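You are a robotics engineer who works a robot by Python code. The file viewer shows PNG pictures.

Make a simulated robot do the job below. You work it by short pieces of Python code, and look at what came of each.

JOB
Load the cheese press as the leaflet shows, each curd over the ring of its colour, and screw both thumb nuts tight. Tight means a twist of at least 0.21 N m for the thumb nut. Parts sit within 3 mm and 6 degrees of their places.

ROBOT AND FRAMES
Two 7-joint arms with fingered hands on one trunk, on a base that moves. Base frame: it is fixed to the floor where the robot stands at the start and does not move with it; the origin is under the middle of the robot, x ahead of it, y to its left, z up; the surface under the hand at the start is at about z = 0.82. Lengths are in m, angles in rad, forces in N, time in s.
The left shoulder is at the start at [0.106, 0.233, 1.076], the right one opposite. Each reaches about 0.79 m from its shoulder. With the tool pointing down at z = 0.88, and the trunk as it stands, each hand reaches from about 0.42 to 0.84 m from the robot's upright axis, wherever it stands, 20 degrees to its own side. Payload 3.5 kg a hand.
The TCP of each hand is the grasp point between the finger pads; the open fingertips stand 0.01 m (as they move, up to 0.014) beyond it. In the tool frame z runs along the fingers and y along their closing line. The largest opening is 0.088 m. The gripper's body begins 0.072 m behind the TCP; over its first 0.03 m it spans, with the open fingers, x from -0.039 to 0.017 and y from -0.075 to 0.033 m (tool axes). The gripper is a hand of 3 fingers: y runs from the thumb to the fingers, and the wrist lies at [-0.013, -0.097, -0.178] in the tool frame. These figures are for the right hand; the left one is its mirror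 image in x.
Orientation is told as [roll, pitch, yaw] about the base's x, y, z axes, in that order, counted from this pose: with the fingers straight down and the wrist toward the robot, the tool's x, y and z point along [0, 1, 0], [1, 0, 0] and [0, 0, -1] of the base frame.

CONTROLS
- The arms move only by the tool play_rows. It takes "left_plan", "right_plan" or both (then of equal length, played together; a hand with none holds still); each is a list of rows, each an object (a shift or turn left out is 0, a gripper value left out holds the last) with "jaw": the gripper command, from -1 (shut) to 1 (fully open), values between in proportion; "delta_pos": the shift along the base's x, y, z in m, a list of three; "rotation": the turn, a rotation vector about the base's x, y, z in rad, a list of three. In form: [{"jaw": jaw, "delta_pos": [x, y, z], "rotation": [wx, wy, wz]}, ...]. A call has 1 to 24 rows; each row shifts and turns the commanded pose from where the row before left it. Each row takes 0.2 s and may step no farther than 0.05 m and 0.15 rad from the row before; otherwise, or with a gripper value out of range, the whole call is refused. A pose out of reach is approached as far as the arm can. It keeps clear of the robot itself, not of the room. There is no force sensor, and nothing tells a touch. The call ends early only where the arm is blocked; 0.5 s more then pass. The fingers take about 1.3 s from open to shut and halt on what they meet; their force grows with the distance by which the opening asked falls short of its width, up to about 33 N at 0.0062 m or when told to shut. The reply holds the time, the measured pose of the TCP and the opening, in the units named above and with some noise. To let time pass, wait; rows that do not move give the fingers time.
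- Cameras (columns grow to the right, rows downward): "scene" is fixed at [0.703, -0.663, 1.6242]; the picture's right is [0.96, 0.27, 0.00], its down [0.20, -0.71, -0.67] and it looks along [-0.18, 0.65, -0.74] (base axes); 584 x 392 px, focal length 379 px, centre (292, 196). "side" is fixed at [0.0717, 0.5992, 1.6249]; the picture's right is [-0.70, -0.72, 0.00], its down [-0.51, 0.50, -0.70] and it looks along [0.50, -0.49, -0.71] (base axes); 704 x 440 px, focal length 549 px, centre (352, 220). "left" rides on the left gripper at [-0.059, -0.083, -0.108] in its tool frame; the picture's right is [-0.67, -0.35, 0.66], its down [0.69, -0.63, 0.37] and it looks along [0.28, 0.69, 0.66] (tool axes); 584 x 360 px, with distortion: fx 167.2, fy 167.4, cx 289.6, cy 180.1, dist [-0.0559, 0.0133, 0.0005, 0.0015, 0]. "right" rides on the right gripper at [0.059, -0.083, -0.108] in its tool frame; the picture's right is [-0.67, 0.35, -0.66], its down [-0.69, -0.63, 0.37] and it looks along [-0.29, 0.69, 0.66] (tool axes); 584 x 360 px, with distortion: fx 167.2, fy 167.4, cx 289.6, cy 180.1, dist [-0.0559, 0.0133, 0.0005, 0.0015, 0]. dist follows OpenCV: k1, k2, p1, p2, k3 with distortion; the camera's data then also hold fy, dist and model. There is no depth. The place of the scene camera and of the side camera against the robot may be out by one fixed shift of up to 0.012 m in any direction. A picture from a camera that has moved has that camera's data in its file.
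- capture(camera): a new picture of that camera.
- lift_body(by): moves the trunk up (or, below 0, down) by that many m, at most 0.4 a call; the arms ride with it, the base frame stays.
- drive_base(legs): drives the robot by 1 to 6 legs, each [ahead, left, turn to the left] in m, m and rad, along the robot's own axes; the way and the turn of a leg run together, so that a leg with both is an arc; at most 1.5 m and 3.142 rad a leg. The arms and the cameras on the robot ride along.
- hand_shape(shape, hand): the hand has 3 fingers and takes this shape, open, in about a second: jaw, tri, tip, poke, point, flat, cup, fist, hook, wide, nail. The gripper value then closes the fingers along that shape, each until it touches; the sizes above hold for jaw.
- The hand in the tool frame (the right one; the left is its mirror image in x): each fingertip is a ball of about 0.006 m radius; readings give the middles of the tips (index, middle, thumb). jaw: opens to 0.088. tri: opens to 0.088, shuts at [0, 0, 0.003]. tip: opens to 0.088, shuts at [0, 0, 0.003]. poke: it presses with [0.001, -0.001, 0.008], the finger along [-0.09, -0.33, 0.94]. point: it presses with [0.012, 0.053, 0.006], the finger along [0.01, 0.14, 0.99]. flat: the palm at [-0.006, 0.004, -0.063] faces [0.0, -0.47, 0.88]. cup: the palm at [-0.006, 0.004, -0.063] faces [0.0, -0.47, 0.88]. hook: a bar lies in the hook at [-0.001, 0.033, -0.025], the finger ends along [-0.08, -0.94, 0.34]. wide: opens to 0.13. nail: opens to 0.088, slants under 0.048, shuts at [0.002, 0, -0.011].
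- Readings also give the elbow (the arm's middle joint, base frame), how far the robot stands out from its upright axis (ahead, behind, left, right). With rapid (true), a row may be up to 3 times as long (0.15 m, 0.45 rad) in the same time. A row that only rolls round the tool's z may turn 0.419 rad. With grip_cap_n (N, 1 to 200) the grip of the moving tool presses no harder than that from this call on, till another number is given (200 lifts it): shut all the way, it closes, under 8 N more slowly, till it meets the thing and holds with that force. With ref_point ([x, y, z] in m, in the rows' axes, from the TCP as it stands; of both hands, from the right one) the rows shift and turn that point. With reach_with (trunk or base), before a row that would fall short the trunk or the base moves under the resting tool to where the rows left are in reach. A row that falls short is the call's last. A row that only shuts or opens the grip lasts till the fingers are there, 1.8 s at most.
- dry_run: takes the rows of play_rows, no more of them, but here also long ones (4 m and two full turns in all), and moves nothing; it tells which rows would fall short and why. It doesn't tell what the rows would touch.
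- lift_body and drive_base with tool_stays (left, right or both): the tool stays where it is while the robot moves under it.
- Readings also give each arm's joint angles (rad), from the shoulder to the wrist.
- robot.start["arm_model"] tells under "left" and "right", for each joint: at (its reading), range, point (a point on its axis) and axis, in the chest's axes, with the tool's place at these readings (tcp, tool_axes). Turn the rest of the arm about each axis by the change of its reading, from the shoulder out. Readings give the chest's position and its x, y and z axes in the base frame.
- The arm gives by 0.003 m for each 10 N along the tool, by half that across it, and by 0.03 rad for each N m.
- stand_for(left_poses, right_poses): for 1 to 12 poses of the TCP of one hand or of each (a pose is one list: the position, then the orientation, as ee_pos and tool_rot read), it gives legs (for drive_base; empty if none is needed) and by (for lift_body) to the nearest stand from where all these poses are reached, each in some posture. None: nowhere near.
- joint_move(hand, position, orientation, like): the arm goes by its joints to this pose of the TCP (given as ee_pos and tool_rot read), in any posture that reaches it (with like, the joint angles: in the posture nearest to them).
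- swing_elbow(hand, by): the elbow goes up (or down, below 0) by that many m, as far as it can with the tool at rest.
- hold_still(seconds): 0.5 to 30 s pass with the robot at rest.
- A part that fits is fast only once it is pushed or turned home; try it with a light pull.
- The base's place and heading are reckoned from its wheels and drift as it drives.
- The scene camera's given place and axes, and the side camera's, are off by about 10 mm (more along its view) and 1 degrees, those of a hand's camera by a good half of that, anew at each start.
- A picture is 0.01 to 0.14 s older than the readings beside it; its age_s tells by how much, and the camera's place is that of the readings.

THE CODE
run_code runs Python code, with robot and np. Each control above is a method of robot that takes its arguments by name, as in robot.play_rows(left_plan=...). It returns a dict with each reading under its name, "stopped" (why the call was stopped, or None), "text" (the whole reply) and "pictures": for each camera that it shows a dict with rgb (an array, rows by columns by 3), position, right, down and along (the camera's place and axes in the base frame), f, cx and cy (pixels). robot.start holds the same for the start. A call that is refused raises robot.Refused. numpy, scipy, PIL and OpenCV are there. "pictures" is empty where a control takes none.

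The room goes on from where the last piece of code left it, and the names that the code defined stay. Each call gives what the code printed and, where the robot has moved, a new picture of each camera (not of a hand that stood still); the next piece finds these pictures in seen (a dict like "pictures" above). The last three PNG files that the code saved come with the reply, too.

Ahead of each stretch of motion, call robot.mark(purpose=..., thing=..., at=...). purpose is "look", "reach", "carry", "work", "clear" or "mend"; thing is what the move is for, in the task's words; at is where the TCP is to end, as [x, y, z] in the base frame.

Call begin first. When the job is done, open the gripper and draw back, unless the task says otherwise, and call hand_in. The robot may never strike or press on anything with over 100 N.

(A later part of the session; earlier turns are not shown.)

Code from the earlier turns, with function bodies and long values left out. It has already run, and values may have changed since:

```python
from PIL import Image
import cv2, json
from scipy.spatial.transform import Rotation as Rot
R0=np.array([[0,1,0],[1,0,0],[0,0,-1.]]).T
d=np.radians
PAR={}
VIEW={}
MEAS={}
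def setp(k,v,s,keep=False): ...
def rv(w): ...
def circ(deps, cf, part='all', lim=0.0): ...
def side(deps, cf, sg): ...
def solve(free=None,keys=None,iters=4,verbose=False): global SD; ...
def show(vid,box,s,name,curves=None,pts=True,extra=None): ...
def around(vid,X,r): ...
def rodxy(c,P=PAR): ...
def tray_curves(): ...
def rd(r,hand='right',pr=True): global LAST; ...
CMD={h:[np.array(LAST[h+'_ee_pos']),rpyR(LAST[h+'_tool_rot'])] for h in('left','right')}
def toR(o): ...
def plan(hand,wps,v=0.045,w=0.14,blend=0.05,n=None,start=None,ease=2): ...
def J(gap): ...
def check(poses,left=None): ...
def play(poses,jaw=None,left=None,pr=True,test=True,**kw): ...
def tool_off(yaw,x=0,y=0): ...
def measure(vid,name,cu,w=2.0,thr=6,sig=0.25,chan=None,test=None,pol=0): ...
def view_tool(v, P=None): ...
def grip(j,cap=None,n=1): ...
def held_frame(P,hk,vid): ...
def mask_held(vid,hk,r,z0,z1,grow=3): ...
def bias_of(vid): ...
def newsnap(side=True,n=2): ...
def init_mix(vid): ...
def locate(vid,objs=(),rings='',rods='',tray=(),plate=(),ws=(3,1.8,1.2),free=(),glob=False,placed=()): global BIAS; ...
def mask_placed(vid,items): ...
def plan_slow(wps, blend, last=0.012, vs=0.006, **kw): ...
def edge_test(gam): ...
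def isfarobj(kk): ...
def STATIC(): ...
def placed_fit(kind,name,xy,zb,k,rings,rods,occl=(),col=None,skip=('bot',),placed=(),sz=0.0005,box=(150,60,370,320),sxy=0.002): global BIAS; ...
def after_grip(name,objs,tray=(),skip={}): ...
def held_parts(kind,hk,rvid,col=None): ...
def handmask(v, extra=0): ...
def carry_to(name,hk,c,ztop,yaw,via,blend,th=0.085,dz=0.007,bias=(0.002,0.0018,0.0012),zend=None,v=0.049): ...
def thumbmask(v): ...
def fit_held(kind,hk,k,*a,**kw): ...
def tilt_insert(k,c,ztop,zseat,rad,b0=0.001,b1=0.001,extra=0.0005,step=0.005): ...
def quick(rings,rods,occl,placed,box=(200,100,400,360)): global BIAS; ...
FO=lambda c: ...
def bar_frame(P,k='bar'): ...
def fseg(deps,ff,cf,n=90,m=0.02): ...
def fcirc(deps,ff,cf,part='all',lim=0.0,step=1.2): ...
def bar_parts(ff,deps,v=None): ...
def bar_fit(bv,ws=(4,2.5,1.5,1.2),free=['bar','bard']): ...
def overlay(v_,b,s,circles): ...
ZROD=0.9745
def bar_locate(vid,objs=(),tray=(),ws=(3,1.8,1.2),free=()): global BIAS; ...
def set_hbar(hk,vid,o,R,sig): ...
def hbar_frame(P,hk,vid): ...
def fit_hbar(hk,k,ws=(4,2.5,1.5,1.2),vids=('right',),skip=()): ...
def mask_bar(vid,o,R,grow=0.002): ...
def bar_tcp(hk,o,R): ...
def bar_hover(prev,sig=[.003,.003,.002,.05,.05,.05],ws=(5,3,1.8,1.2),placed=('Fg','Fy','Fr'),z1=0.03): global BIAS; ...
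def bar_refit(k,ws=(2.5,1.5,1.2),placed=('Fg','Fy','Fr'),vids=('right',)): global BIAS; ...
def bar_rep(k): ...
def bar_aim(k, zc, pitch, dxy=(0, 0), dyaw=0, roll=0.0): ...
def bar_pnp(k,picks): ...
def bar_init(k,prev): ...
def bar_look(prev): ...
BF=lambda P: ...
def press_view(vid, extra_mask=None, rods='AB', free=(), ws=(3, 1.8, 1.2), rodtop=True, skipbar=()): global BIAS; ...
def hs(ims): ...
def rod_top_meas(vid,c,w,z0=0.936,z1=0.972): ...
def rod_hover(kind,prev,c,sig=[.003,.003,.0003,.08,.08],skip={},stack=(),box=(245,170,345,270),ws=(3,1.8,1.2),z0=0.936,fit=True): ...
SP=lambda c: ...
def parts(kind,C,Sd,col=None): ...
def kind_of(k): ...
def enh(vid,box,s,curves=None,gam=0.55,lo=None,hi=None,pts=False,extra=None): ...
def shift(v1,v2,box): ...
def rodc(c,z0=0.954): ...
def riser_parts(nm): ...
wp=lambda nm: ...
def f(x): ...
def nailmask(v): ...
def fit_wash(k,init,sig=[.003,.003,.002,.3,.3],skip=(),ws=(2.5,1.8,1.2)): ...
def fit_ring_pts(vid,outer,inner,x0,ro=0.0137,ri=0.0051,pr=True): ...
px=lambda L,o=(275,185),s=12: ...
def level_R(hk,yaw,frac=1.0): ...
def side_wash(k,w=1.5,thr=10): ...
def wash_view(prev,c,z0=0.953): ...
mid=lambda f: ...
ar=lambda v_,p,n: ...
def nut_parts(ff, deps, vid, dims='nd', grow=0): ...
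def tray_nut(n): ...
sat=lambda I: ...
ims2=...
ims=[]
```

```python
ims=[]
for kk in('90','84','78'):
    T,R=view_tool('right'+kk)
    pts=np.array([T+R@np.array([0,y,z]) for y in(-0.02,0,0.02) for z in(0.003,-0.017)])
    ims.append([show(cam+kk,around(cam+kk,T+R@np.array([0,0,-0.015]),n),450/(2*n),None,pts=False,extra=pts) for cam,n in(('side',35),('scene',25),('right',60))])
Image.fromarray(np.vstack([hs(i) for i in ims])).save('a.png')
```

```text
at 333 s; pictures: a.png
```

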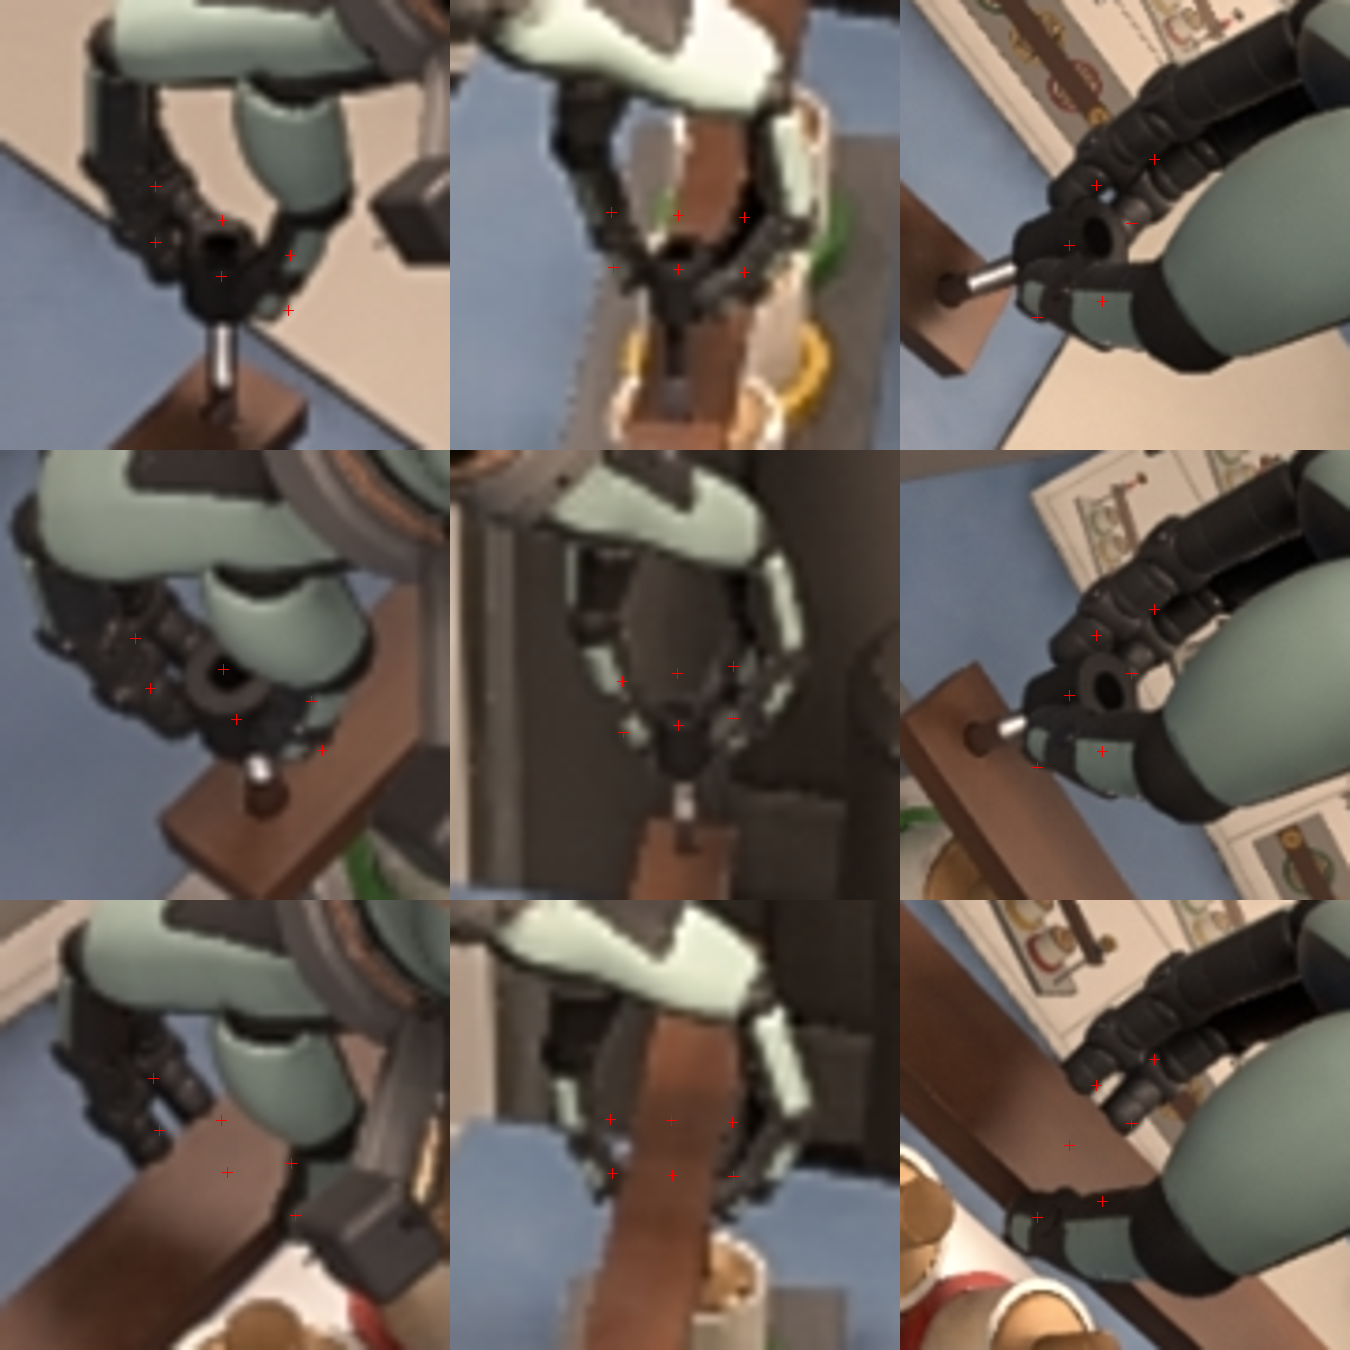

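```python
c0,Rc=CMD['right']; y=d(-15)
Rt=toR(y)
mid=lambda f: rv(f*Rot.from_matrix(Rt@Rc.T).as_rotvec())@Rc
xy=PAR['nut1']-tool_off(y,-0.002,0.001)
Tw=np.r_[xy,0.861]-np.array([-0.0005,0.003,0.001])
robot.mark(purpose='reach',thing='thumb nut',at=[float(xy[0]),float(xy[1]),0.839])
wps=[(c0+[0,0,0.06],Rc),((0.53,0.15,1.02),mid(0.5)),(Tw+[0.01,0.03,0.05],Rt),(Tw,Rt)]
a=plan('right',wps,v=0.049,blend=[0.02,0.1,0.03],ease=3)
print(len(a),[p.round(3) for p,_ in a])
r=play(a)
r=rd(robot.hand_shape(shape='jaw',hand='right'))
k=newsnap(False); vid='right'+k; init_mix(vid)
locate(vid,[],tray=list(tray_curves()))
cv=[cu for n in('nut1','nut2') for nm,(cu,_) in nut_parts(tray_nut(n),[n,n+'p','nz'],vid).items()]
Image.fromarray(show(vid,(230,160,350,280),8,None,pts=False,curves=cv)).save('a.png'); print(k)
```

```text
20 [array([0.46 , 0.449, 0.963]), array([0.46 , 0.449, 0.986]), array([0.464, 0.432, 1.011]), array([0.474, 0.388, 1.013]), array([0.485, 0.343, 1.014]), array([0.495, 0.298, 1.016]), array([0.506, 0.253, 1.017]), array([0.515, 0.208, 1.017]), array([0.52 , 0.162, 1.013]), array([0.52 , 0.116, 1.006]), array([0.516, 0.072, 0.995]), array([0.508, 0.028, 0.982]), array([ 0.501, -0.015,  0.968]), array([ 0.493, -0.059,  0.955]), array([ 0.485, -0.102,  0.941]), array([ 0.478, -0.146,  0.927]), array([ 0.47 , -0.188,  0.912]), array([ 0.464, -0.213,  0.889]), array([ 0.46 , -0.225,  0.87 ]), array([ 0.458, -0.231,  0.86 ])]
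t 338.2 stop None pos [ 0.4588 -0.2276  0.8602] rot [ 0.001 -0.002 -0.267] gap 0.0382 
   tips [[0.0008, 0.0251, -0.0096], [-0.0072, -0.0033, -0.0401], [0.0014, -0.0262, -0.0112]] q [1.503, 2.246, -1.667, 2.417, -2.494, 0.93, -2.023]
   err mm [0.8147 3.2624 0.2   ] rot [ 0.0004 -0.0022 -0.0052]
t 339.1 stop None pos [ 0.4588 -0.2277  0.8602] rot [ 0.001 -0.003 -0.268] gap 0.0773 
   tips [[0.0038, 0.0468, 0.0036], [-0.0086, 0.0443, 0.0043], [0.001, -0.0485, 0.0006]] q [1.503, 2.246, -1.667, 2.417, -2.496, 0.932, -2.023]
right132 0.067 tcp [ 0.4598 -0.2278  0.8604] bias [ 0.0018  0.003   0.0004  0.0003 -0.004  -0.0042]
132
at 340 s; pictures: scene, right, side, a.png
```

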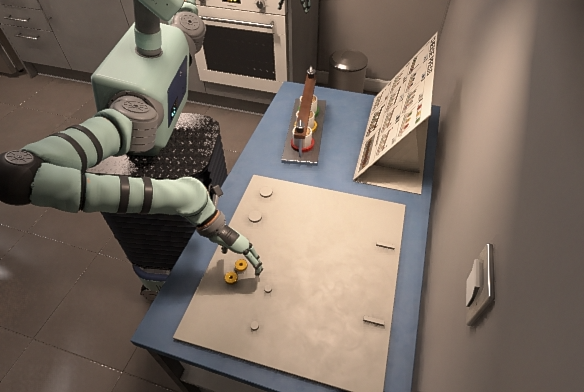

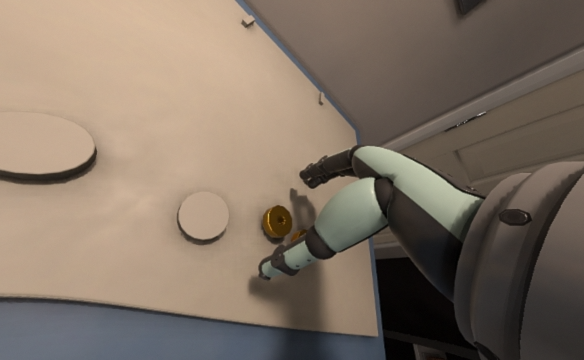

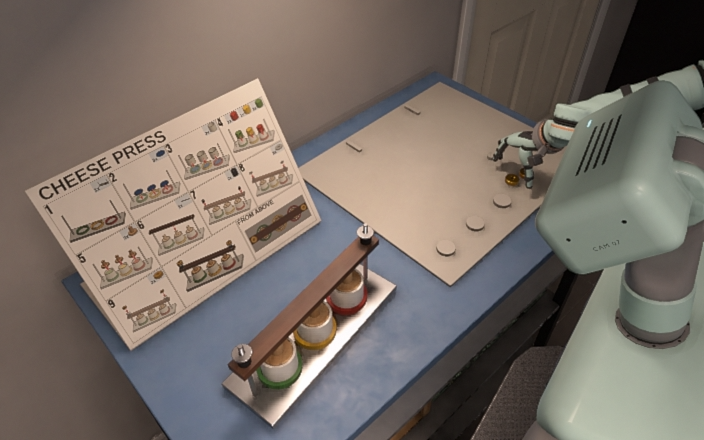

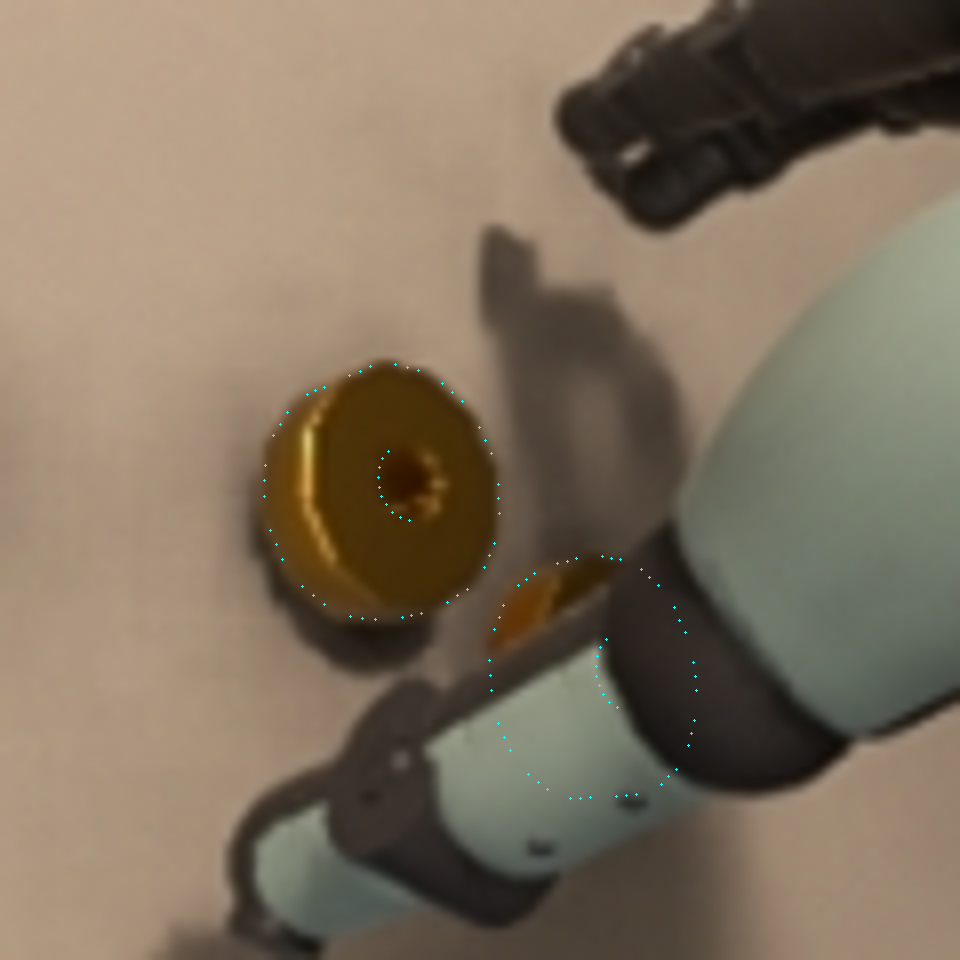

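```python
yel=lambda I:(I[...,0]-1.0*I[...,2])/(I[...,0]+I[...,2]+12)*150
def meas_nut(vid,name,ff,deps,w,skip=(),sigf=1,chan=None,thr=8):
    n=0
    for kk in [k_ for k_ in MEAS if k_[0]==vid and k_[1].startswith(name+':')]: MEAS.pop(kk)
    for nm,(cu,kw) in nut_parts(ff,deps,vid).items():
        if nm in skip or nm[0] in skip: continue
        if nm=='hole': continue
        n+=measure(vid,name+':'+nm,cu,w,chan=chan or yel,thr=thr,sig=kw.get('sig',0.25)*sigf)
    return n
m=VIEW[vid].pop('mask')
for w in(2,1.2):
    meas_nut(vid,'nut1',tray_nut('nut1'),['nut1','nut1p','nz'],w,chan=lambda I:I[...,2]); solve(['v_'+vid])
VIEW[vid]['mask']=m
T,R=view_tool(vid); print(T,'in tool',R.T@(np.r_[PAR['nut1'],0.8364]-T)); BIAS=bias_of(vid); print(BIAS)
tgt=np.r_[PAR['nut1'],0.8364]-R@np.array([-0.002,0.001,0.0029]); dl=tgt-T; print(dl)
c0,Rc=CMD['right']
a=[(c0+np.r_[dl[:2],dl[2]*f],Rc) for f in(0.3,0.65,0.9,1.0)]
r=play(a,[J(0.044)]*4)
k=newsnap(False); vid='right'+k; init_mix(vid)
mask_placed(vid,[(*PAR[n],0.8267,0.841,0.016) for n in('nut1','nut2')])
locate(vid,[],tray=list(tray_curves()))
m=VIEW[vid]['mask']; VIEW[vid]['mask']=thumbmask(VIEW[vid])
for w in(2,1.2):
    meas_nut(vid,'nut1',tray_nut('nut1'),['nut1','nut1p','nz'],w,chan=lambda I:I[...,2]); solve(['v_'+vid])
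T,R=view_tool(vid); print(k,T,'in tool',R.T@(np.r_[PAR['nut1'],0.8364]-T))
Image.fromarray(show(vid,(245,160,345,260),9,None,pts=True)).save('a.png')
```

```text
[ 0.4598 -0.2279  0.8605] in tool [-0.0026 -0.0013  0.024 ]
[ 0.0018  0.0029  0.0005  0.0005 -0.0039 -0.0042]
[-0.0023  0.0001 -0.0212]
t 343.9 stop None pos [ 0.4556 -0.2274  0.8402] rot [ 0.001 -0.003 -0.268] gap 0.0442 
   tips [[0.0058, 0.0269, 0.0021], [-0.0089, 0.0304, 0.003], [0.0, -0.0264, 0.0028]] q [1.477, 2.213, -1.726, 2.421, -2.609, 0.902, -1.916]
   err mm [-0.0753  3.3984  1.3558] rot [ 0.0002 -0.0032 -0.0062]
right133 0.071 tcp [ 0.4563 -0.2268  0.8402] bias [ 0.0006  0.004   0.0013  0.0015 -0.0036 -0.0041]
133 [ 0.4563 -0.2272  0.8403] in tool [-0.0023  0.0023  0.0039]
at 344 s; pictures: scene, right, side, a.png
```

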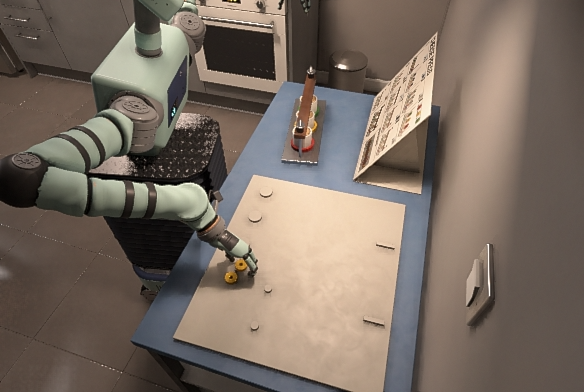

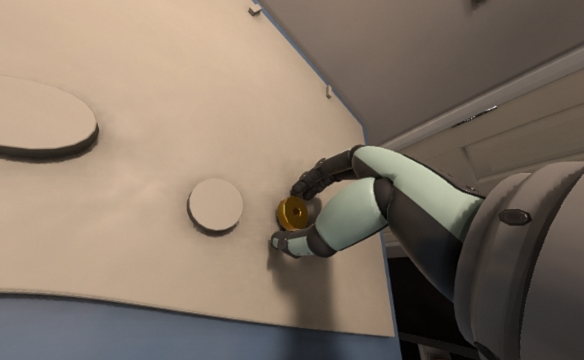

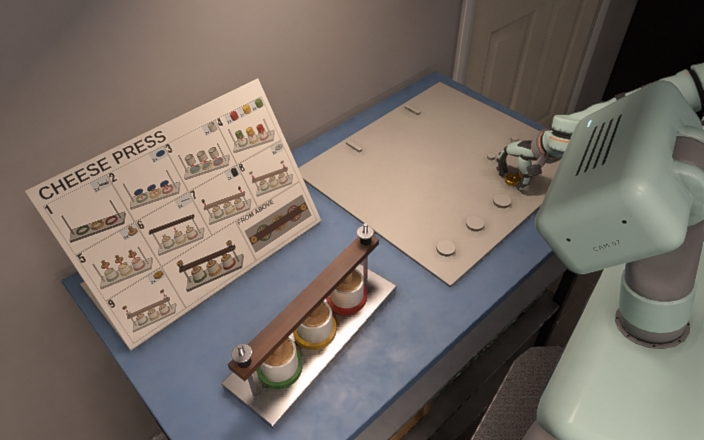

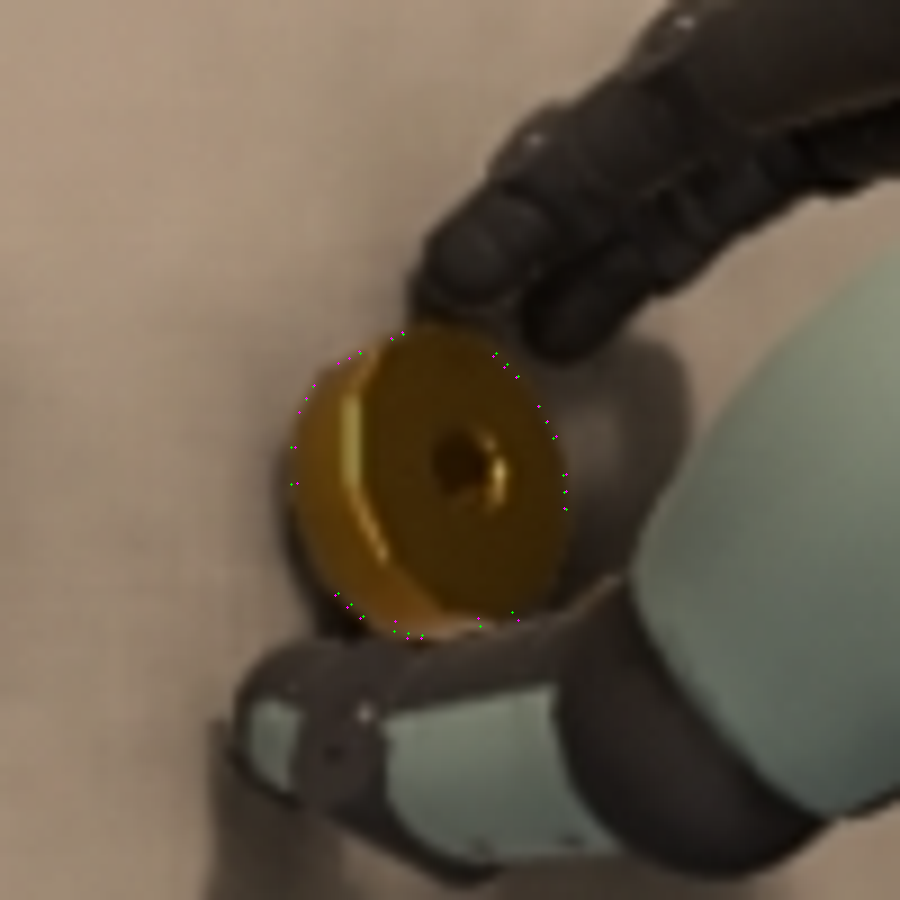

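```python
c0,Rc=CMD['right']
dl=R@np.array([-0.0002,0.0008,0.0011])
r=play([(c0+dl,Rc)])
r=grip(-1,8)
def held_nut(hk,vid): 
    def ff(P):
        o,R=held_frame(P,hk,vid); return o,R,P[hk+'p'][0]
    return ff
def nutmask(v):
    # the hand in jaw shape, shut on the nut
    m=np.zeros(v['img'].shape[:2],np.uint8)
    cv2.fillPoly(m,[np.array([(272,228),(279,221),(290,220),(312,219),(320,200),(340,180),(584,150),(584,360),(272,300)],np.int32)],1)
    return m>0
k=newsnap(False); vid='right'+k; init_mix(vid)
mask_placed(vid,[(*PAR[n],0.8267,0.841,0.016) for n in('nut1','nut2')])
locate(vid,[],tray=list(tray_curves()))
T,R=view_tool(vid); hk='h'+k; zup=R.T@[0,0,1.]
setp(hk,np.r_[R.T@(np.r_[PAR['nut1'],PAR['nz'][0]]-T),zup[1],-zup[0]],[.002,.002,.0005,.02,.02]); setp(hk+'p',[PAR['nut1p'][0]-y],0.05); print(PAR[hk],PAR[hk+'p'])
cv=[cu for nm,(cu,_) in nut_parts(held_nut(hk,vid),[hk],vid).items()]
Image.fromarray(enh(vid,(255,170,335,250),12,curves=cv,gam=0.7,hi=170)).save('a.png'); print(k)
```

```text
t 344.6 stop None pos [ 0.4562 -0.2274  0.8393] rot [ 0.001 -0.003 -0.268] gap 0.0437 
   tips [[0.0049, 0.0279, 0.003], [-0.0094, 0.0279, 0.0031], [-0.0001, -0.0283, 0.0023]] q [1.475, 2.208, -1.728, 2.417, -2.613, 0.899, -1.911]
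   err mm [-0.1983  3.7991  1.5543] rot [ 0.0002 -0.0032 -0.0062]
t 346.3 stop None pos [ 0.4561 -0.2274  0.8393] rot [ 0.001 -0.003 -0.268] gap 0.0217 
   tips [[0.0055, 0.0158, 0.0034], [-0.0084, 0.0161, 0.0029], [0.0, -0.0186, 0.0036]] q [1.475, 2.208, -1.728, 2.417, -2.613, 0.899, -1.911]
right134 0.06 tcp [ 0.4569 -0.2273  0.8386] bias [ 0.0005  0.0039  0.0008  0.0014 -0.0031 -0.0043]
[-0.0024  0.0017  0.0067  0.0026 -0.0022] [0.2477]
134
at 346 s; pictures: scene, right, side, a.png
```

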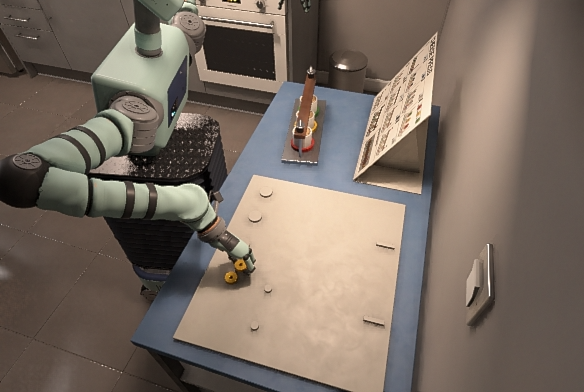

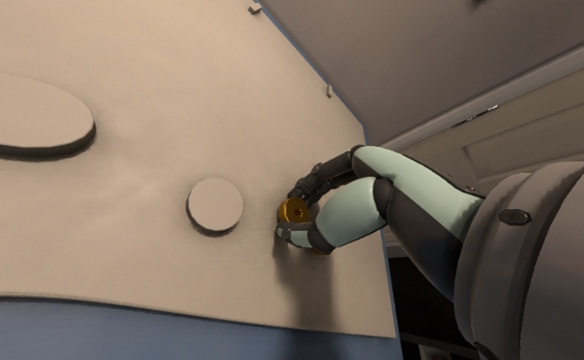

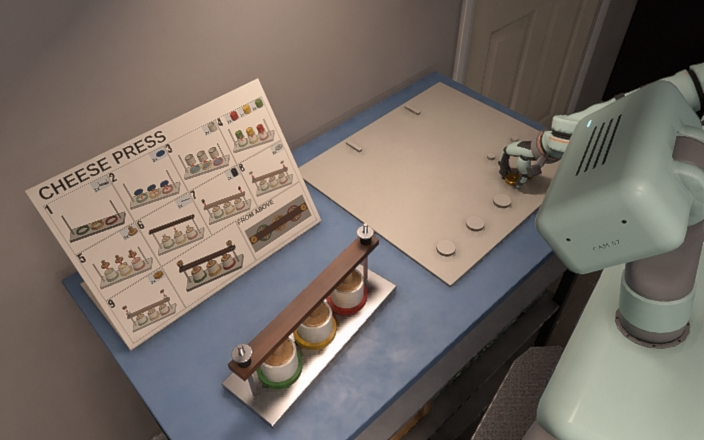

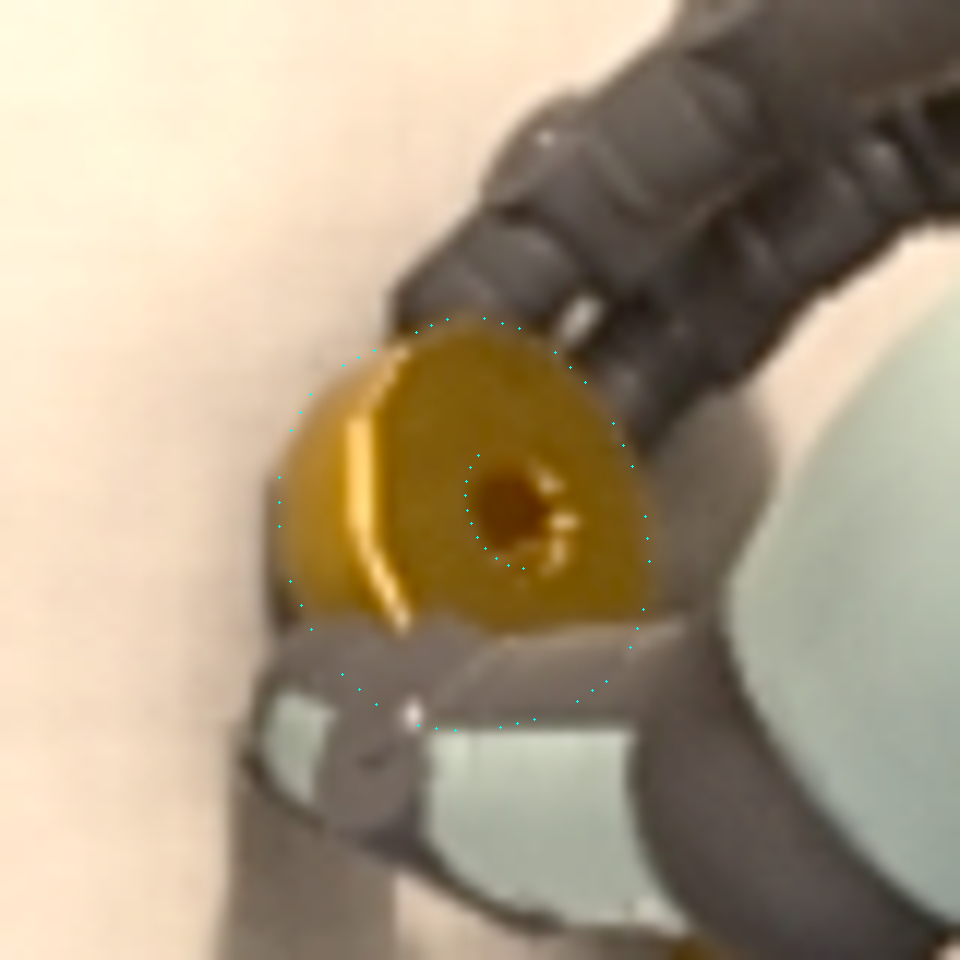

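```python
def fit_nut(k,prev=None,sig=[.002,.002,.001,.05,.05],ws=(2,1.5,1.0),side=False,pr=True):
    vid='right'+k; hk='h'+k; v=VIEW[vid]; m=v.get('mask'); v['mask']=nutmask(v)
    if prev is not None: setp(hk,PAR[prev],sig); setp(hk+'p',PAR[prev+'p'],0.1)
    ff=held_nut(hk,vid); dp=[hk,hk+'p','v_'+vid]
    for w in ws:
        meas_nut(vid,'h',ff,dp,w)
        if side:
            for c in('side','scene'): meas_nut(c+k,'h',ff,dp,min(w,1.2),sigf=2,thr=12)
        e=solve([hk,hk+'p'],iters=3)
    if m is not None: v['mask']=m
    o,R=held_frame(PAR,hk,vid)
    if pr: print(hk,round(e,3),PAR[hk],PAR[hk+'p'],'+-',SD[hk],'\n  disc bottom',o,'axis',R[:,2])
    return o,R
o,R=fit_nut('134')
Image.fromarray(enh(vid,(255,170,335,250),12,pts=True,gam=0.7,hi=170)).save('a.png')
print(PAR['bard'])
c0,Rc=CMD['right']
def nut_tcp(c,zdisc,yaw,off=(-0.0022,0.001,0.0067)):
    return np.r_[rodxy(c),zdisc]-toR(yaw)@R0@np.array(off)
for y0 in(55,60,65,70,75):
    T=nut_tcp('A',0.985,d(y0))
    wps=[(c0+[0,0,0.04],Rc),((0.50,0.05,0.99),d(y0*0.7)),(T+[0,0,0.02],d(y0)),(T,d(y0))]
    a=plan('right',wps,v=0.049,blend=[0.02,0.08,0.015],ease=3)
    print(y0,len(a),check(a)[:200])
```

```text
h134 0.132 [-0.0032  0.0008  0.007   0.0132  0.0164] [0.2239] +- [0.0003 0.0004 0.0005 0.0156 0.0132] 
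  disc bottom [ 0.4568 -0.2306  0.8315] axis [ 0.0053 -0.0207  0.9998]
[0.0159 0.1582 0.0133 0.1402 0.0049]
55 14 every row is in reach
60 14 every row is in reach
65 14 right hand would fall short: row 13 (row 13: joint 7 at its end (1 is at the shoulder); short by 0.014 m and 0.052 rad; another posture of the arm reaches the last pose; with reach_with the robot look
70 15 right hand would fall short: row 12, 13, 14 (row 12: joint 7 at its end (1 is at the shoulder); short by 0.016 m and 0.052 rad; another posture of the arm reaches the last pose; with reach_with the ro
75 16 right hand would fall short: row 12, 13, 14 (row 12: joint 7 at its end (1 is at the shoulder); short by 0.023 m and 0.087 rad; another posture of the arm reaches the last pose; with reach_with the ro
at 346 s; pictures: scene, side, a.png
```

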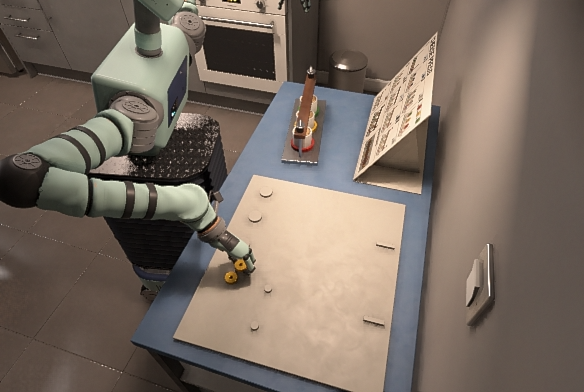

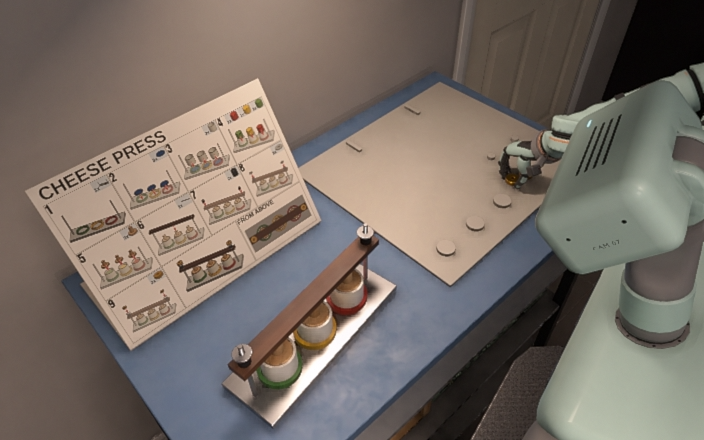

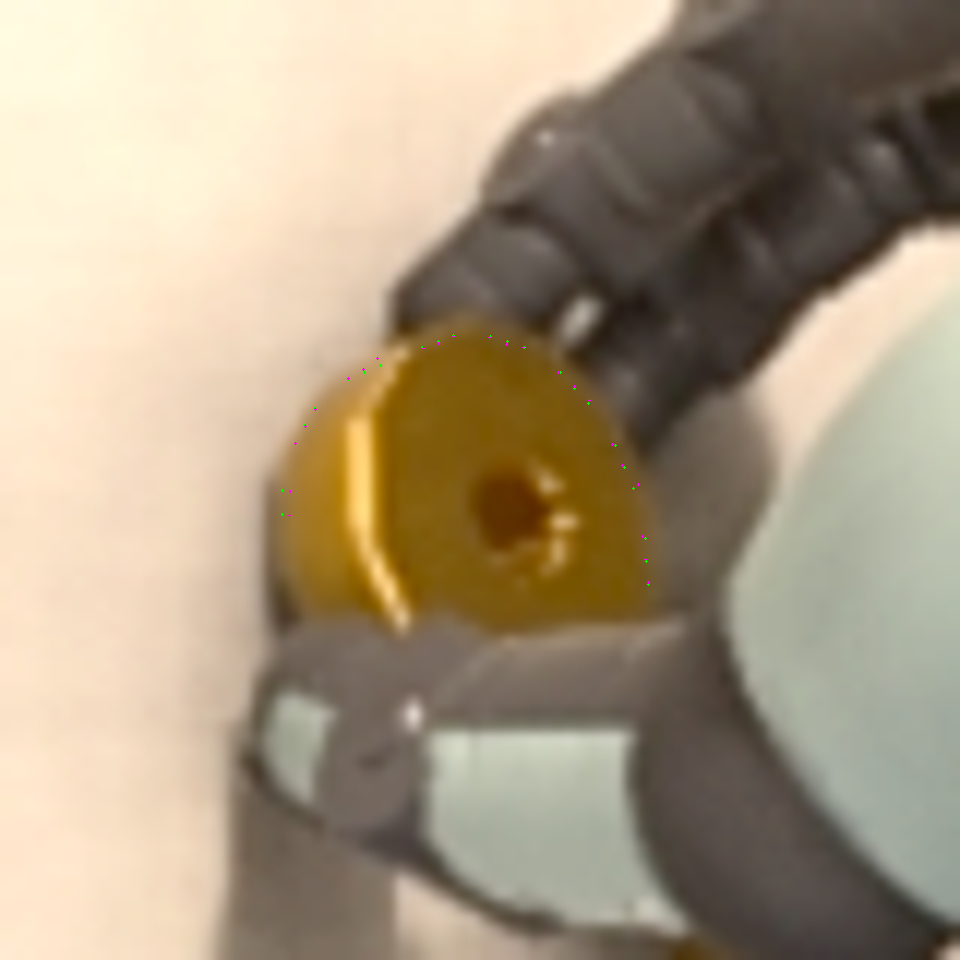

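```python
def meas_nut(vid,name,ff,deps,w,skip=(),sigf=1,chan=None,thr=8):
    n=0
    for kk in [k_ for k_ in MEAS if k_[0]==vid and k_[1].startswith(name+':')]: MEAS.pop(kk)
    for nm,(cu,kw) in nut_parts(ff,deps,vid).items():
        if nm in skip or nm[0] in skip or nm=='hole': continue
        n+=measure(vid,name+':'+nm,cu,w,chan=chan,thr=thr,sig=kw.get('sig',0.25)*sigf)
    return n
setp('h134',[-0.0028,0.0012,0.0067,0.0026,-0.0022],[.002,.002,.0003,.01,.01]); setp('h134p',[0.2477],0.1)
o,R=fit_nut('134',ws=(1.2,1.0))
Image.fromarray(enh('right134',(255,170,335,250),12,pts=True,gam=0.7,hi=170)).save('a.png')
c0,Rc=CMD['right']; y0=d(55)
HUB=0.0052
T=nut_tcp('A',ZROD+HUB+0.005,y0,PAR['h134'][:3])-np.array([-0.001,0.003,0.001])
robot.mark(purpose='carry',thing='thumb nut',at=[float(T[0]),float(T[1]),float(T[2]-0.01)])
wps=[(c0+[0,0,0.045],Rc),((0.50,0.04,1.0),d(38)),(T+[0,0,0.022],y0),(T,y0)]
a=plan_slow(wps,[0.025,0.08,0.015],last=0.006,vs=0.003,v=0.045)
print(len(a),[p.round(3) for p,_ in a])
r=play(a)
```

```text
h134 0.249 [-0.0027  0.0016  0.0067 -0.0003 -0.0017] [0.3633] +- [0.0002 0.0003 0.0003 0.0094 0.0094] 
  disc bottom [ 0.4578 -0.2304  0.8319] axis [-0.003   0.0003  1.    ]
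16 [array([ 0.456, -0.231,  0.849]), array([ 0.457, -0.23 ,  0.87 ]), array([ 0.46 , -0.208,  0.893]), array([ 0.466, -0.169,  0.91 ]), array([ 0.473, -0.129,  0.927]), array([ 0.479, -0.09 ,  0.944]), array([ 0.486, -0.05 ,  0.961]), array([ 0.492, -0.01 ,  0.978]), array([0.496, 0.031, 0.992]), array([0.498, 0.073, 1.002]), array([0.496, 0.116, 1.007]), array([0.495, 0.149, 1.01 ]), array([0.494, 0.169, 1.007]), array([0.494, 0.17 , 0.996]), array([0.494, 0.17 , 0.993]), array([0.494, 0.17 , 0.99 ])]
t 350.0 stop None pos [0.494 0.174 0.993] rot [ 0.004 -0.003  0.953] gap 0.0215 
   tips [[0.0063, 0.0147, 0.0026], [-0.0084, 0.0161, 0.0029], [0.0011, -0.0179, 0.0008]] q [1.922, 1.185, -1.29, 2.087, -1.965, 1.208, -2.803]
   err mm [0.1883 4.4654 2.5939] rot [ 0.0048  0.0015 -0.0069]
at 350 s; pictures: scene, right, side, a.png
```

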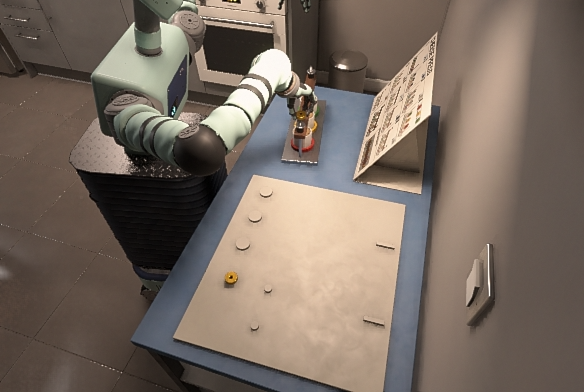

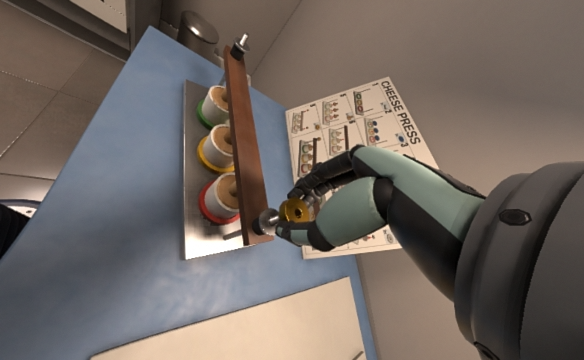

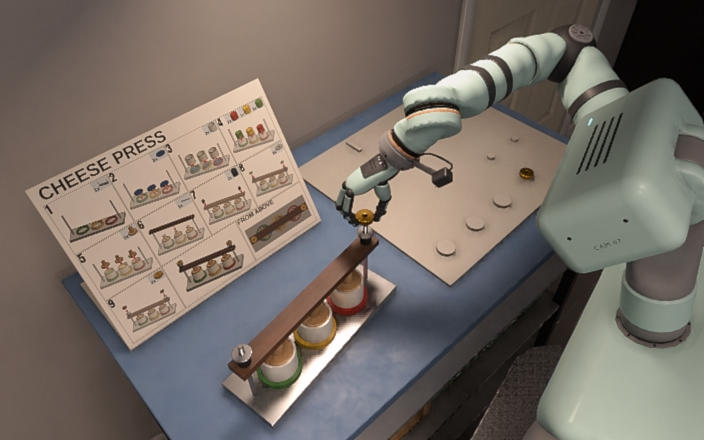

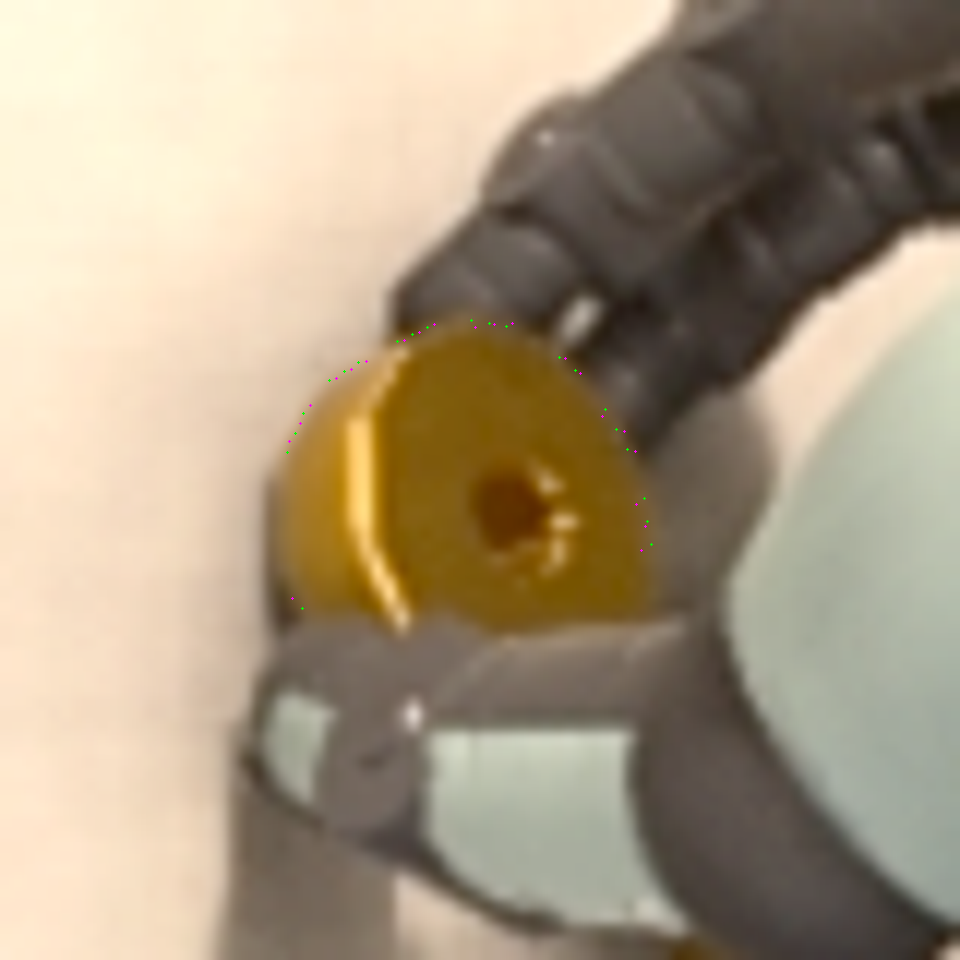

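```python
WA=lambda c:(*rodxy(c),0.933,0.9568,0.0145)
def nut_view(prev,c,sig=[.002,.002,.001,.05,.05],side_=True,fit=True,ws=(2,1.5,1.0),img=True):
    k=newsnap(); vid='right'+k; hk='h'+k; init_mix(vid)
    setp(hk,PAR[prev],sig); setp(hk+'p',PAR[prev+'p'],0.1); mask_held(vid,hk,0.015,-0.005,0.009)
    press_view(vid,extra_mask=[WA('A'),WA('B')])
    if fit: o,R=fit_nut(k,prev,sig,ws=ws,side=side_)
    else: o,R=held_frame(PAR,hk,vid)
    b=o-R[:,2]*HUB
    print(k,'hub off',(b[:2]-rodxy(c))*1000,'hub over tip',(b[2]-ZROD)*1000,'top z',o[2]+0.0089)
    if img: nut_img(k,c)
    return k
def nut_img(k,c,f='b.png',pts=True):
    vid='right'+k; hk='h'+k
    rc=[side([],lambda P:(*rodxy(c,P),0.957,ZROD-0.002,0.004),sg) for sg in(1,-1)]+[circ([],lambda P:(*rodxy(c,P),ZROD,0.003))]
    Image.fromarray(hs([enh(vid,(250,175,325,250),8,gam=0.7,hi=200,pts=pts,curves=rc)]+[show(cam+k,around(cam+k,np.r_[rodxy(c),0.975],n),600/(2*n),None,curves=rc,pts=pts) for cam,n in(('side',22),('scene',15))])).save(f)
k=nut_view('h134','A')
nut_img(k,'A','c.png',False)
```

```text
right135 0.229 tcp [0.4943 0.1727 0.9919] [0.0003 0.0002 0.0003] bias [ 0.0005  0.0032  0.0015  0.0049  0.0004 -0.0076]
h135 0.384 [-0.0034  0.0018  0.0069  0.0298  0.0052] [0.2961] +- [0.0002 0.0002 0.0002 0.0233 0.0187] 
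  disc bottom [0.4982 0.1723 0.985 ] axis [0.0218 0.0164 0.9996]
135 hub off [ 2.0786 -0.109 ] hub over tip 5.308822888378639 top z 0.9939068840575653
at 350 s; pictures: b.png, c.png
```

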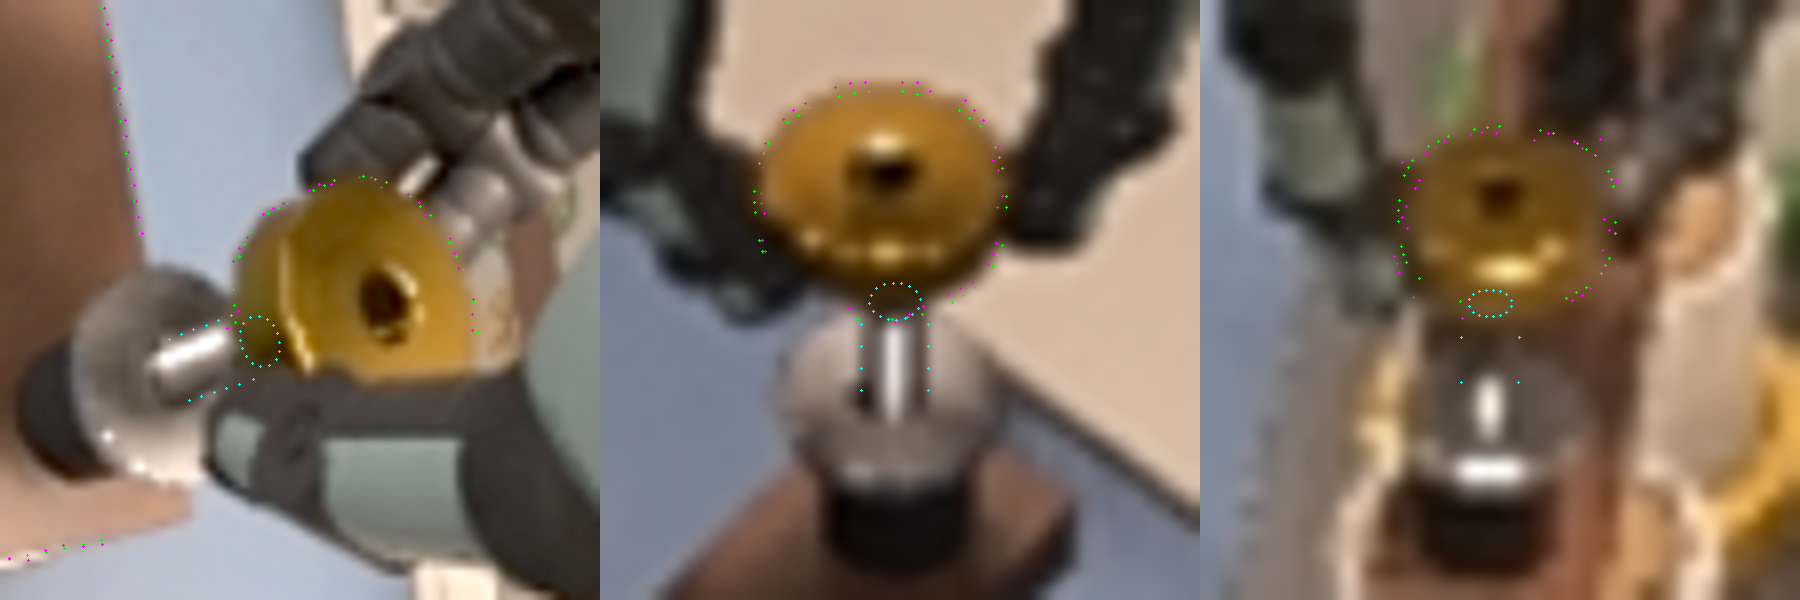

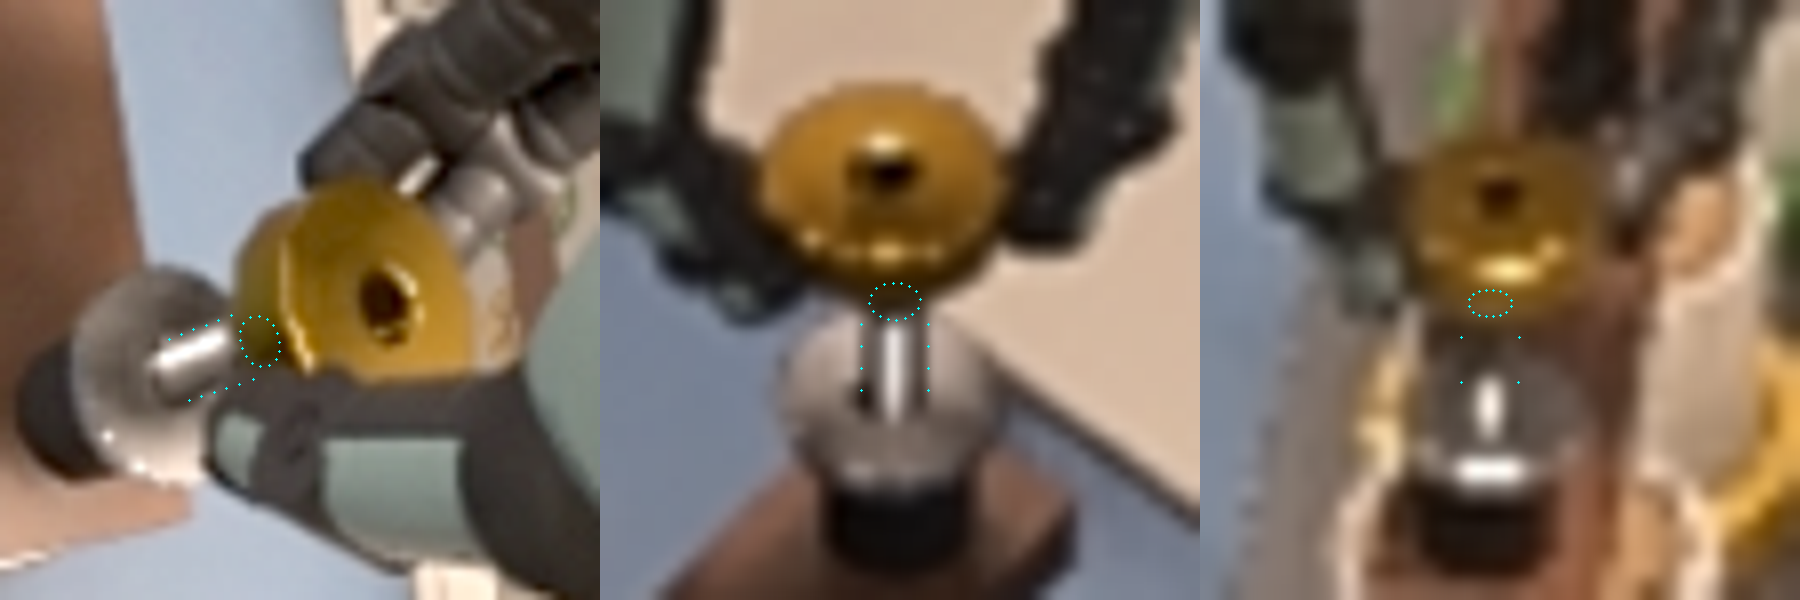

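```python
c0,Rc=CMD['right']
r=play([(c0+[-0.0012,0.0002,-0.002],Rc),(c0+[-0.0012,0.0002,-0.004],Rc)])
PAR['h135'][:]=[-0.003,0.0016,0.0068,0.005,0.0]
k=nut_view('h135','A',fit=False)
nut_img(k,'A','b.png',False)
```

```text
t 351.4 stop None pos [0.4935 0.175  0.9886] rot [ 0.004 -0.003  0.953] gap 0.0215 
   tips [[0.0063, 0.0147, 0.0026], [-0.0084, 0.0161, 0.0029], [0.0011, -0.0179, 0.0008]] q [1.913, 1.185, -1.293, 2.1, -1.979, 1.201, -2.787]
   err mm [0.8883 5.2654 2.1939] rot [ 0.0048  0.0015 -0.0069]
right136 0.225 tcp [0.4927 0.1732 0.987 ] [0.0003 0.0002 0.0003] bias [ 0.0001  0.0034  0.0006  0.0035  0.0001 -0.0077]
136 hub off [0.0781 0.4345] hub over tip 0.5047537476972064 top z 0.9891047299180699
at 351 s; pictures: scene, right, side, b.png
```

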